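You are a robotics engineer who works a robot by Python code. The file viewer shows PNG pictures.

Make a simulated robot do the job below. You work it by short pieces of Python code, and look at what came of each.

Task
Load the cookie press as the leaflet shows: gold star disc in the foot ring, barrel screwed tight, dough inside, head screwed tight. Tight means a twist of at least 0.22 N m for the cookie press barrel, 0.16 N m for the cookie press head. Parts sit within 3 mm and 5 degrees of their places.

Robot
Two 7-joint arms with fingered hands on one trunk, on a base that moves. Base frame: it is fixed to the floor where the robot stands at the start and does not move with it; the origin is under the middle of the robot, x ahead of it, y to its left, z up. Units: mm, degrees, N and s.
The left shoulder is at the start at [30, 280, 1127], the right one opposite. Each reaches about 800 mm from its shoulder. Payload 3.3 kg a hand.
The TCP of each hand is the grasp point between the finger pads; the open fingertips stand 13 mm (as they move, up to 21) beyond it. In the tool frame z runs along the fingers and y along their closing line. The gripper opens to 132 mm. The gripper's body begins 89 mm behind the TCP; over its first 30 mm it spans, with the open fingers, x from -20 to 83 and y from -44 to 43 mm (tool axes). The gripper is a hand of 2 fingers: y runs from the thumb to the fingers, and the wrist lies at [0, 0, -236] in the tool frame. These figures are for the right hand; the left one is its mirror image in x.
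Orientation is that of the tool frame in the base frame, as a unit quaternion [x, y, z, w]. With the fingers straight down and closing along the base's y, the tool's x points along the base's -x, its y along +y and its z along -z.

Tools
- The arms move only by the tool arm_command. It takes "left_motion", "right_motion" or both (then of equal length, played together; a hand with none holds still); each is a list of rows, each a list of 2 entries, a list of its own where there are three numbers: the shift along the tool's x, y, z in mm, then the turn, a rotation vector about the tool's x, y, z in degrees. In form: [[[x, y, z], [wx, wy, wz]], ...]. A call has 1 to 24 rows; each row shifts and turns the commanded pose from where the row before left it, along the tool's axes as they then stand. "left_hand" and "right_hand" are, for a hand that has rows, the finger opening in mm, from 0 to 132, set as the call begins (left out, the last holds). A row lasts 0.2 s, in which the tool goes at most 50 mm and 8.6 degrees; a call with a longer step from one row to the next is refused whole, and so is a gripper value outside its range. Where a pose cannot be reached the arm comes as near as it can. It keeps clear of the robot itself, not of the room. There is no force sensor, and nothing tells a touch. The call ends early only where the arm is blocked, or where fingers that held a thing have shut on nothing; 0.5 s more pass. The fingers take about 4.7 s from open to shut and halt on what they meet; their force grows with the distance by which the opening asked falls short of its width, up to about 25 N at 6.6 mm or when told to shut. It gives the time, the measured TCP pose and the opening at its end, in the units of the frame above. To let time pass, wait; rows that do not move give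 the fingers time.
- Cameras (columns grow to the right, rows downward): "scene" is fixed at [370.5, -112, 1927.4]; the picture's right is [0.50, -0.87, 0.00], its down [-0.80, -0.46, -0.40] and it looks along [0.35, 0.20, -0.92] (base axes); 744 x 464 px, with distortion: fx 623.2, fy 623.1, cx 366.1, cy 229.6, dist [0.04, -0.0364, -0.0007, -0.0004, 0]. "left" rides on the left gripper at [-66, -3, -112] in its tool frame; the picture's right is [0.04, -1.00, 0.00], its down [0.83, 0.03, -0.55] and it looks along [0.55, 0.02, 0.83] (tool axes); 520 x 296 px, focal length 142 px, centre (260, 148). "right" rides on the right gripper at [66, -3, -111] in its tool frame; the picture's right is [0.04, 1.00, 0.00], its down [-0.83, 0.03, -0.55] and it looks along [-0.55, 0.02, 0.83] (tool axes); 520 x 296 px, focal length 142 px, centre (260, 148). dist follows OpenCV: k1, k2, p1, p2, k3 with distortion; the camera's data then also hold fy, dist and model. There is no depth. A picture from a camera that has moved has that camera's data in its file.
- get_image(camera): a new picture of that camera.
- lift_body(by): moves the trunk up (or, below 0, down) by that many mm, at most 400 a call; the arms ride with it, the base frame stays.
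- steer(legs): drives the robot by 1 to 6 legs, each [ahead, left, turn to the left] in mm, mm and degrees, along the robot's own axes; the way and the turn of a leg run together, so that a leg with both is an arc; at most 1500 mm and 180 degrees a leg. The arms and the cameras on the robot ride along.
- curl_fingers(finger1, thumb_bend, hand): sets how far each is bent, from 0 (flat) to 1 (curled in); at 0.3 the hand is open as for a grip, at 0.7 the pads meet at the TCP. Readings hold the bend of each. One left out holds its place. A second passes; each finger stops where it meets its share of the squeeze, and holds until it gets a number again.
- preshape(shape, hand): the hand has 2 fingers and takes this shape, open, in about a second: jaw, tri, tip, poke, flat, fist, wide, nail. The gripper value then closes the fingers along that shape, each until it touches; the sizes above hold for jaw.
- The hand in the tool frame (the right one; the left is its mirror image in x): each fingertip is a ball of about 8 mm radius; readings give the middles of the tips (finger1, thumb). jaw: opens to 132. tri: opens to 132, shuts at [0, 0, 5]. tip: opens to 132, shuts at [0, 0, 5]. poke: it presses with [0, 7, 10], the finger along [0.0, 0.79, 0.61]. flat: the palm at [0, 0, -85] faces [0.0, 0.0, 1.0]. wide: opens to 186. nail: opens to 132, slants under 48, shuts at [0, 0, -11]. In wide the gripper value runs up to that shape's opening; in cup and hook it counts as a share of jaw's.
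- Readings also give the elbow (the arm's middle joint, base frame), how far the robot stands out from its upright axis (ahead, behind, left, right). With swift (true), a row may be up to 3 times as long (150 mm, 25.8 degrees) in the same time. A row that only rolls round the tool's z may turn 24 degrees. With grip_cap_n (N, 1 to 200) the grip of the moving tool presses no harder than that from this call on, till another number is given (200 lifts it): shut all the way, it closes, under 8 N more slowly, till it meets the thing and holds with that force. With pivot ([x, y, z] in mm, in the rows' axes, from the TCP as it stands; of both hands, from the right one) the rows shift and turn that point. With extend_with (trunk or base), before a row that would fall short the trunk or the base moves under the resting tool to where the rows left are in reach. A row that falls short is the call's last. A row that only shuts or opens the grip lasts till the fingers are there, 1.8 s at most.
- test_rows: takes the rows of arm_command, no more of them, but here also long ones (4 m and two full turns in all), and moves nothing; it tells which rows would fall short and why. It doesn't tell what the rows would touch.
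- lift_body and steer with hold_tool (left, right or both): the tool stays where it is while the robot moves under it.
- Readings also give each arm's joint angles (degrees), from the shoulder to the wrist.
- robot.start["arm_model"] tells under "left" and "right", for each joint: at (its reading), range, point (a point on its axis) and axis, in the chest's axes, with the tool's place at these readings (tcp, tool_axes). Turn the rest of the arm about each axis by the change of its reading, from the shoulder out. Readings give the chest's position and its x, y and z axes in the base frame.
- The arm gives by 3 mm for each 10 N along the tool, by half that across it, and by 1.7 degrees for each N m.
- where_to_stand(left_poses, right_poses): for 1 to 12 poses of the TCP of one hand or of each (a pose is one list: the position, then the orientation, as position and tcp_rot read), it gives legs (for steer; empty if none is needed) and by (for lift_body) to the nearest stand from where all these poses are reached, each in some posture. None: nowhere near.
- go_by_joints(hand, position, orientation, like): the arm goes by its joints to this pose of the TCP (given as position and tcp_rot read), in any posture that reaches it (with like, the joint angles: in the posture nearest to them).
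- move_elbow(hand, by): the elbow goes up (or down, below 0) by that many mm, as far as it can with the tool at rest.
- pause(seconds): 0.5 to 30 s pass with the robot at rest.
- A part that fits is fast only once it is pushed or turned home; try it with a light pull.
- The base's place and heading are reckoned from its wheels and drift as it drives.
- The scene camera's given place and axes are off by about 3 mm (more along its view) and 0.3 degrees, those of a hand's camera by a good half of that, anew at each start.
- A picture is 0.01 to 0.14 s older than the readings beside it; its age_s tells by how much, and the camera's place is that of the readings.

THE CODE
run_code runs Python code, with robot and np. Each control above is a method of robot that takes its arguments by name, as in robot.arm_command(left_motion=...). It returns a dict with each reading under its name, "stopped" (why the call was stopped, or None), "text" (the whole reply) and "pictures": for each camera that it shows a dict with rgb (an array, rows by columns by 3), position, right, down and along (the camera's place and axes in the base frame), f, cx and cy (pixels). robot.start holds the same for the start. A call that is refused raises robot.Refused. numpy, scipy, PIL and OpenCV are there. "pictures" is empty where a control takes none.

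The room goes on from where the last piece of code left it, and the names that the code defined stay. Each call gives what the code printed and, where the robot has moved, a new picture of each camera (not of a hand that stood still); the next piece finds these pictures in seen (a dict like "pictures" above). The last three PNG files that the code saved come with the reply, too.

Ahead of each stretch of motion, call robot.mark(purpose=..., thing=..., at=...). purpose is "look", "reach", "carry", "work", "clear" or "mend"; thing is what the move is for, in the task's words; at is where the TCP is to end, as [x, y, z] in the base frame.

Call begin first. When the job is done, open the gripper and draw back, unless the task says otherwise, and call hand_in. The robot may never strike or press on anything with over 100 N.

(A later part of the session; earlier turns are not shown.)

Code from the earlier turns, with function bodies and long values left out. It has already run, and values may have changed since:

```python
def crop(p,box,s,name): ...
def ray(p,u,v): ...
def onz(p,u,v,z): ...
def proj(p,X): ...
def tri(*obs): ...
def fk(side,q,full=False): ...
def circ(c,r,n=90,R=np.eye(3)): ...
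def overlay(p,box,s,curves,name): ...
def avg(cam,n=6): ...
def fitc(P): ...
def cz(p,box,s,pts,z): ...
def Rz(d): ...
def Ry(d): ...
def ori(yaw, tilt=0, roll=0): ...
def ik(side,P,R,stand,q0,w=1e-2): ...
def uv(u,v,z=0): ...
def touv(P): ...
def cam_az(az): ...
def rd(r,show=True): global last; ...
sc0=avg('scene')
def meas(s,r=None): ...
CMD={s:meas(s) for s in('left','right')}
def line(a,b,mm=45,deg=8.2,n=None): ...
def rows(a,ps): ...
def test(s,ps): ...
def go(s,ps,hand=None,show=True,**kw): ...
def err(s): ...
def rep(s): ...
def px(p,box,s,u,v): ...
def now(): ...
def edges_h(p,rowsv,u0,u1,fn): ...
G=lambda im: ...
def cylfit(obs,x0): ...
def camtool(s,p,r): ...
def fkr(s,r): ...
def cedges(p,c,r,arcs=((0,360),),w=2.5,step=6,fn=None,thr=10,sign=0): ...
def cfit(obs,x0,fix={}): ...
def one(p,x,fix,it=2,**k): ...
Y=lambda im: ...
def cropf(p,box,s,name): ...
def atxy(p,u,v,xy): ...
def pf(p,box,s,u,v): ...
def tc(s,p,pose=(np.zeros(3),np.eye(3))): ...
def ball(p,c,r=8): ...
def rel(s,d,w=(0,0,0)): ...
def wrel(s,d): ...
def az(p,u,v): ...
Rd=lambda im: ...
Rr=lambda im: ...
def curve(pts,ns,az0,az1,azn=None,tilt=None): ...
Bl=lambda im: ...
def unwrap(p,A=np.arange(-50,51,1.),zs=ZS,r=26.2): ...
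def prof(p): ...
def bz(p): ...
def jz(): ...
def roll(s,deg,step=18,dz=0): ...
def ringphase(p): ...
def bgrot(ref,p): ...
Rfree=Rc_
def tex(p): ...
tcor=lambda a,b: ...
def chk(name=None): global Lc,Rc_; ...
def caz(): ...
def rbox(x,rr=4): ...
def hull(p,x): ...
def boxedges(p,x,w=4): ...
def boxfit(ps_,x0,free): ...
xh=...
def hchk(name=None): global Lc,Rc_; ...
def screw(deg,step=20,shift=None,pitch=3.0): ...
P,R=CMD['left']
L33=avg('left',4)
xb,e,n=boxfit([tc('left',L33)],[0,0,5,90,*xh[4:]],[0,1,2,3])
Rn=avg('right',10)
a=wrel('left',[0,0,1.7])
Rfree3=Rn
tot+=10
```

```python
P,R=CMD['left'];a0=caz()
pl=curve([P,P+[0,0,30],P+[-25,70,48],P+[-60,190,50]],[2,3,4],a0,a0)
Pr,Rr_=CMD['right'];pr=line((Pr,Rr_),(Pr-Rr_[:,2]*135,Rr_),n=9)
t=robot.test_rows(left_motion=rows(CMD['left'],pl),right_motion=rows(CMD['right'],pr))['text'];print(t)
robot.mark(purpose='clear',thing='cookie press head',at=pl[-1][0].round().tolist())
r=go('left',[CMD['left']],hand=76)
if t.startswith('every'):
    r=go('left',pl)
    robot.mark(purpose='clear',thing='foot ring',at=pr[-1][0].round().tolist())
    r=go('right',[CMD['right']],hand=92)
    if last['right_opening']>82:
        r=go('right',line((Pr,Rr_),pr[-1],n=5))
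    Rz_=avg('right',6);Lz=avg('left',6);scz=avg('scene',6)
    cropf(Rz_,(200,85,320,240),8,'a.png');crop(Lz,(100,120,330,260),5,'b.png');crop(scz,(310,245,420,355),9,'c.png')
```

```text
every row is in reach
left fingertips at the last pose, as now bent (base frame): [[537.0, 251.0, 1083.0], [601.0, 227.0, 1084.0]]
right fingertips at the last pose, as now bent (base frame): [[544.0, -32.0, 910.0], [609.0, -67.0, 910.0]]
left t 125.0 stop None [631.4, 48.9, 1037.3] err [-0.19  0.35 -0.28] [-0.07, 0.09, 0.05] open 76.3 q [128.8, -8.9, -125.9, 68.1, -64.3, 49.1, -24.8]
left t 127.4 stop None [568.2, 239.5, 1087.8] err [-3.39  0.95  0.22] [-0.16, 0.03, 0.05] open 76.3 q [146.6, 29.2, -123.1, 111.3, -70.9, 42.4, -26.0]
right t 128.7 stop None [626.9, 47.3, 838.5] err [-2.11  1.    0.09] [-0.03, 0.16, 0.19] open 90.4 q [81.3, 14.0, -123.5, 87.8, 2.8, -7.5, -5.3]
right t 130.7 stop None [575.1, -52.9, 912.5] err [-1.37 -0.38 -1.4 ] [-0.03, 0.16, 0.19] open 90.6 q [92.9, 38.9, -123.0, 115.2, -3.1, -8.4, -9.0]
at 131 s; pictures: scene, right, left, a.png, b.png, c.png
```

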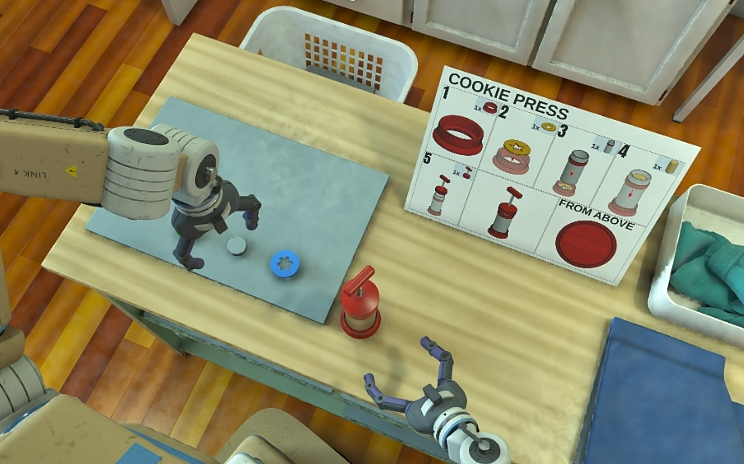

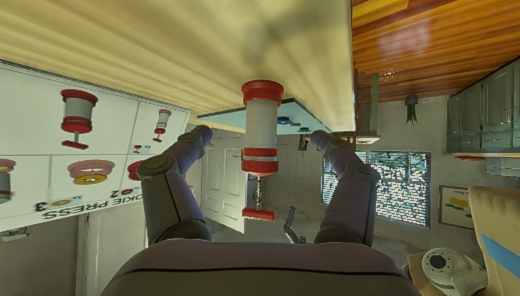

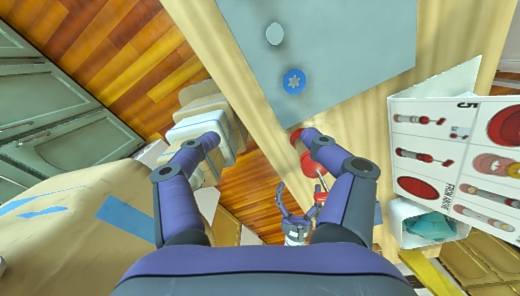

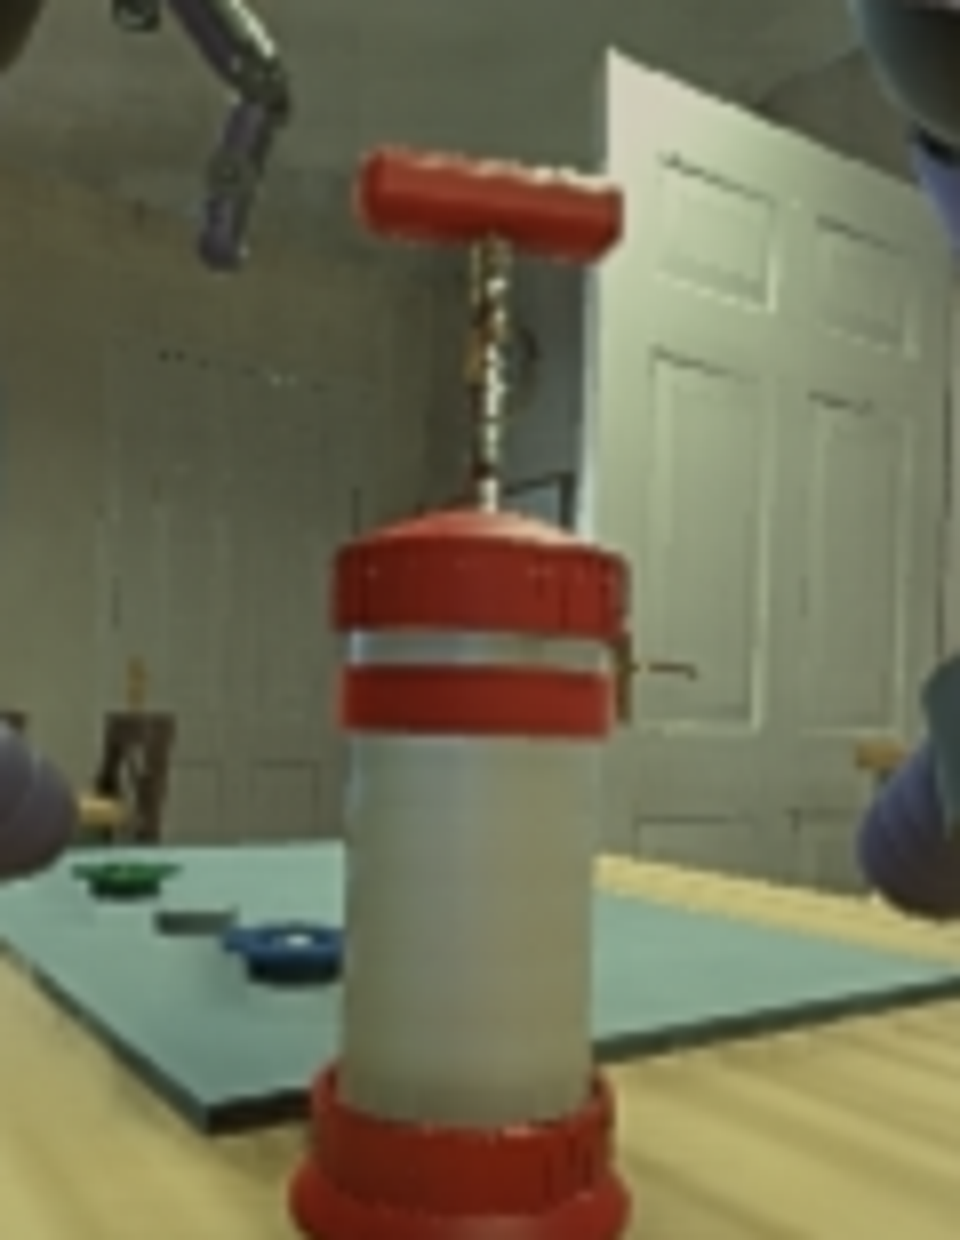

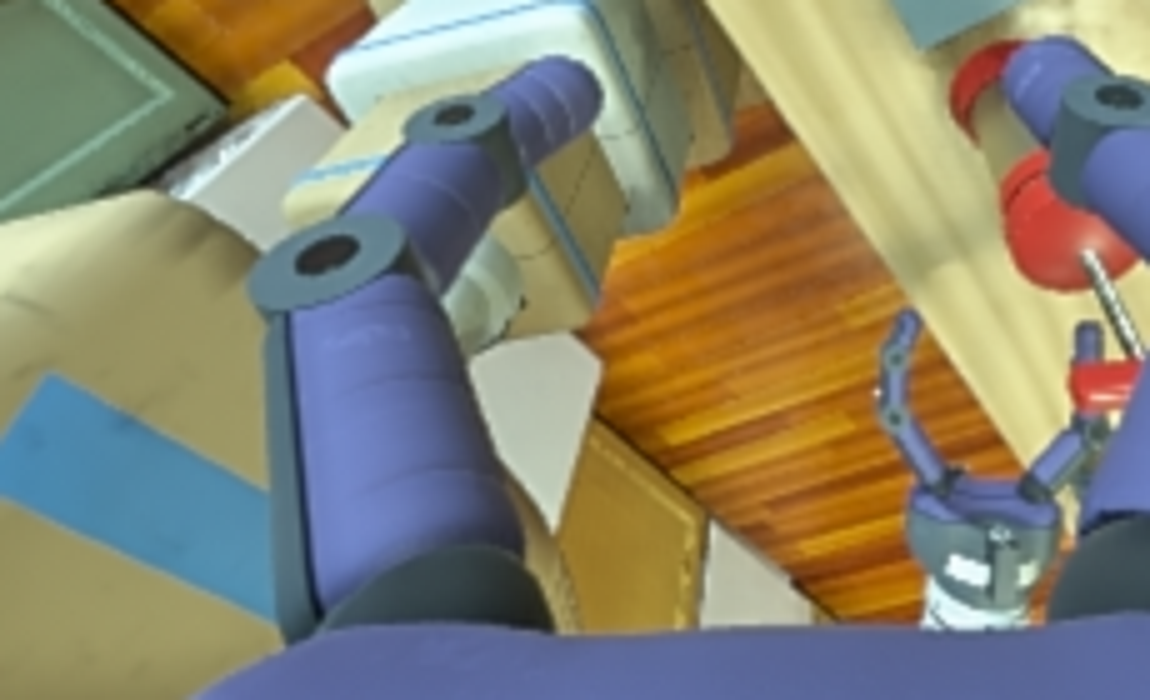

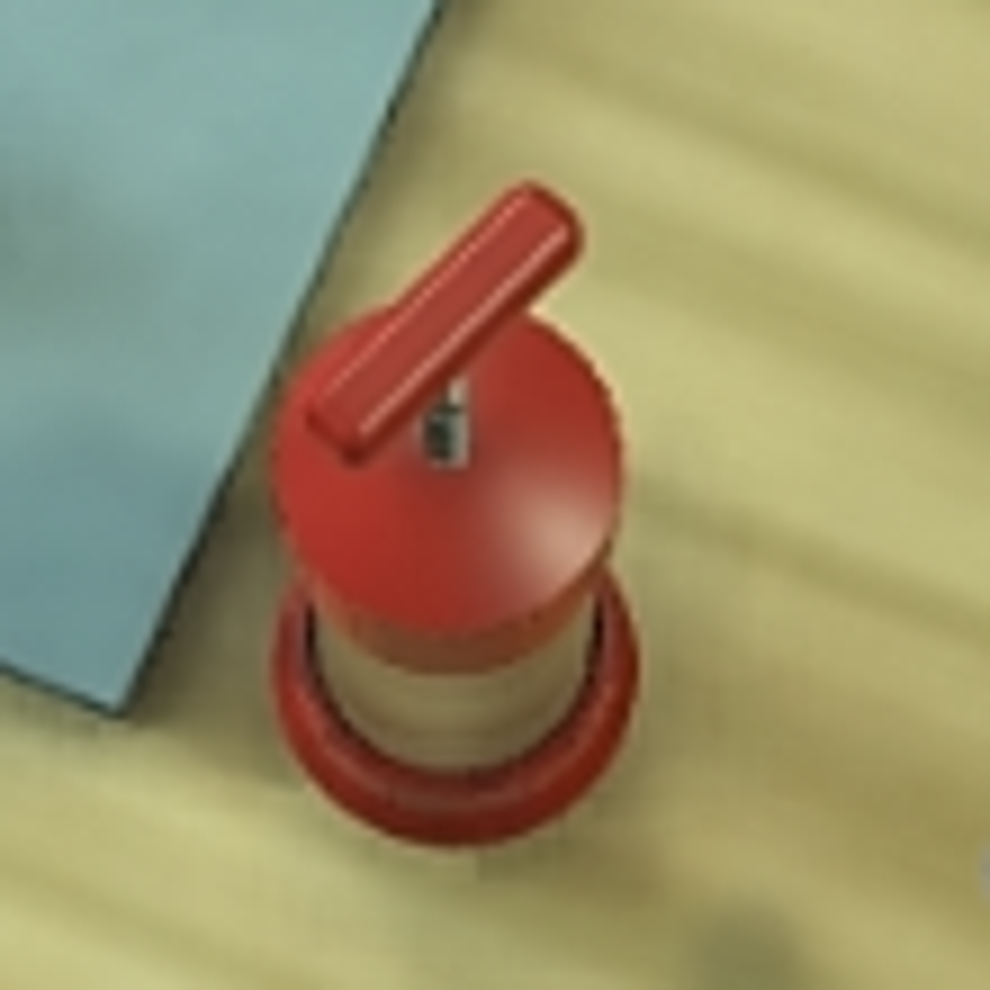

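```python
crop(sc0,(480,180,535,245),16,'a.png');cropf(Rz_,(50,80,110,155),14,'b.png')
B3=(200,85,320,240)
for n,l,r_ in[('ring',(313,1100),(612,1110)),('band',(340,700),(613,705)),('cap',(334,590),(629,598)),('rod top',(470,255),(513,257))]:
    print(n,round((az(*pf(Rz_,B3,8,*l))+az(*pf(Rz_,B3,8,*r_)))/2,2))
print([atxy(*pf(Rz_,B3,8,480,v),(615,23))[2].round(1) for v in(548,630,668,735)])
```

```text
ring 63.44
band 63.38
cap 63.31
rod top 63.35
[np.float64(954.1), np.float64(938.5), np.float64(931.3), np.float64(918.5)]
at 131 s; pictures: a.png, b.png
```

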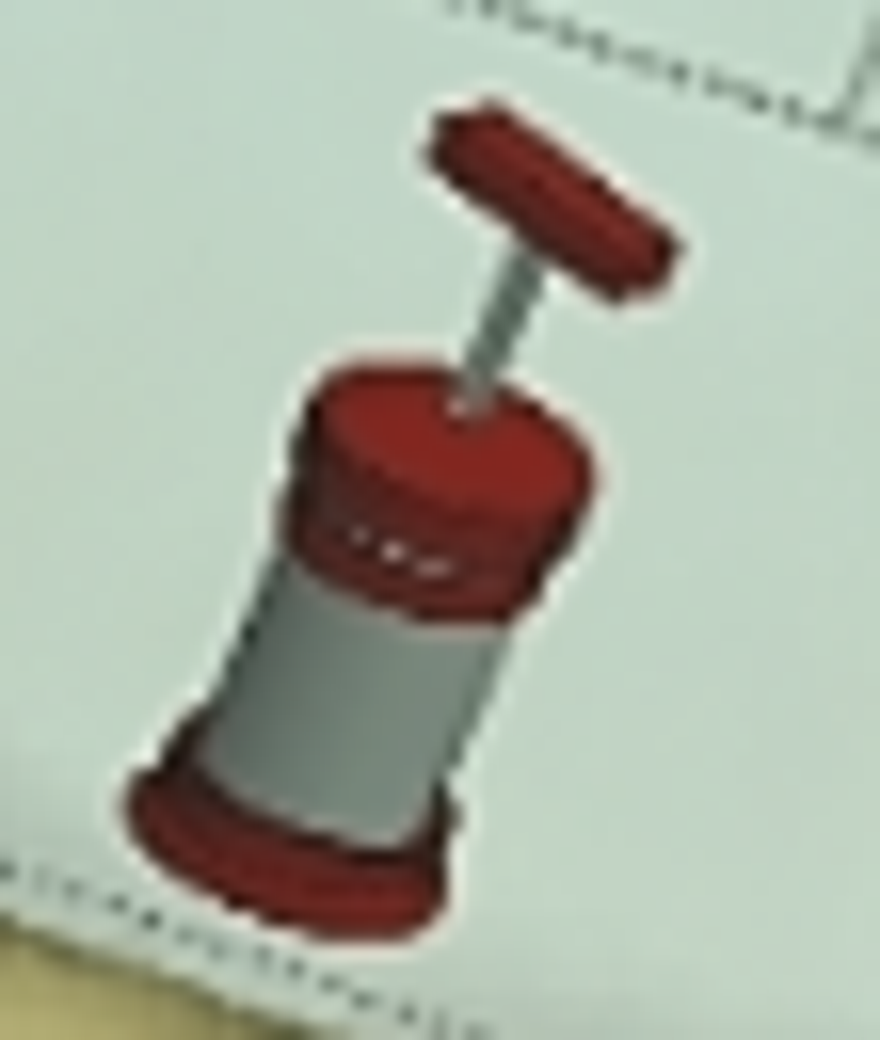

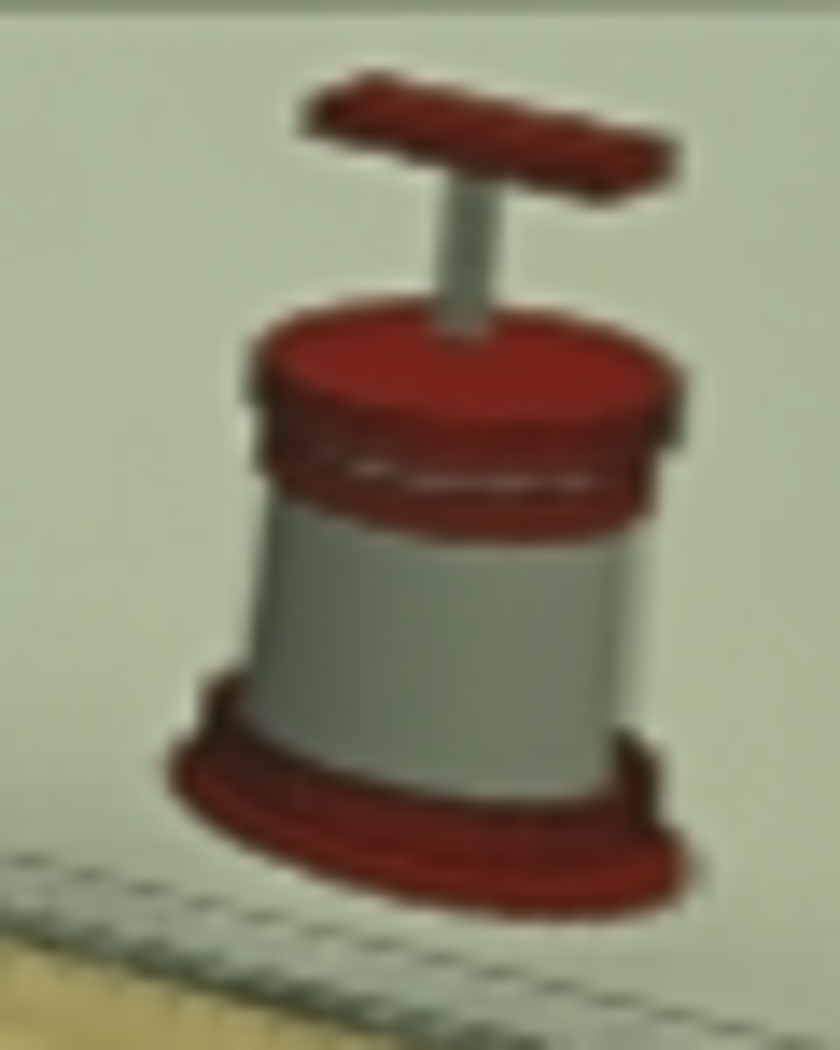

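Request:
hand_in()

```text
Handed in.
```

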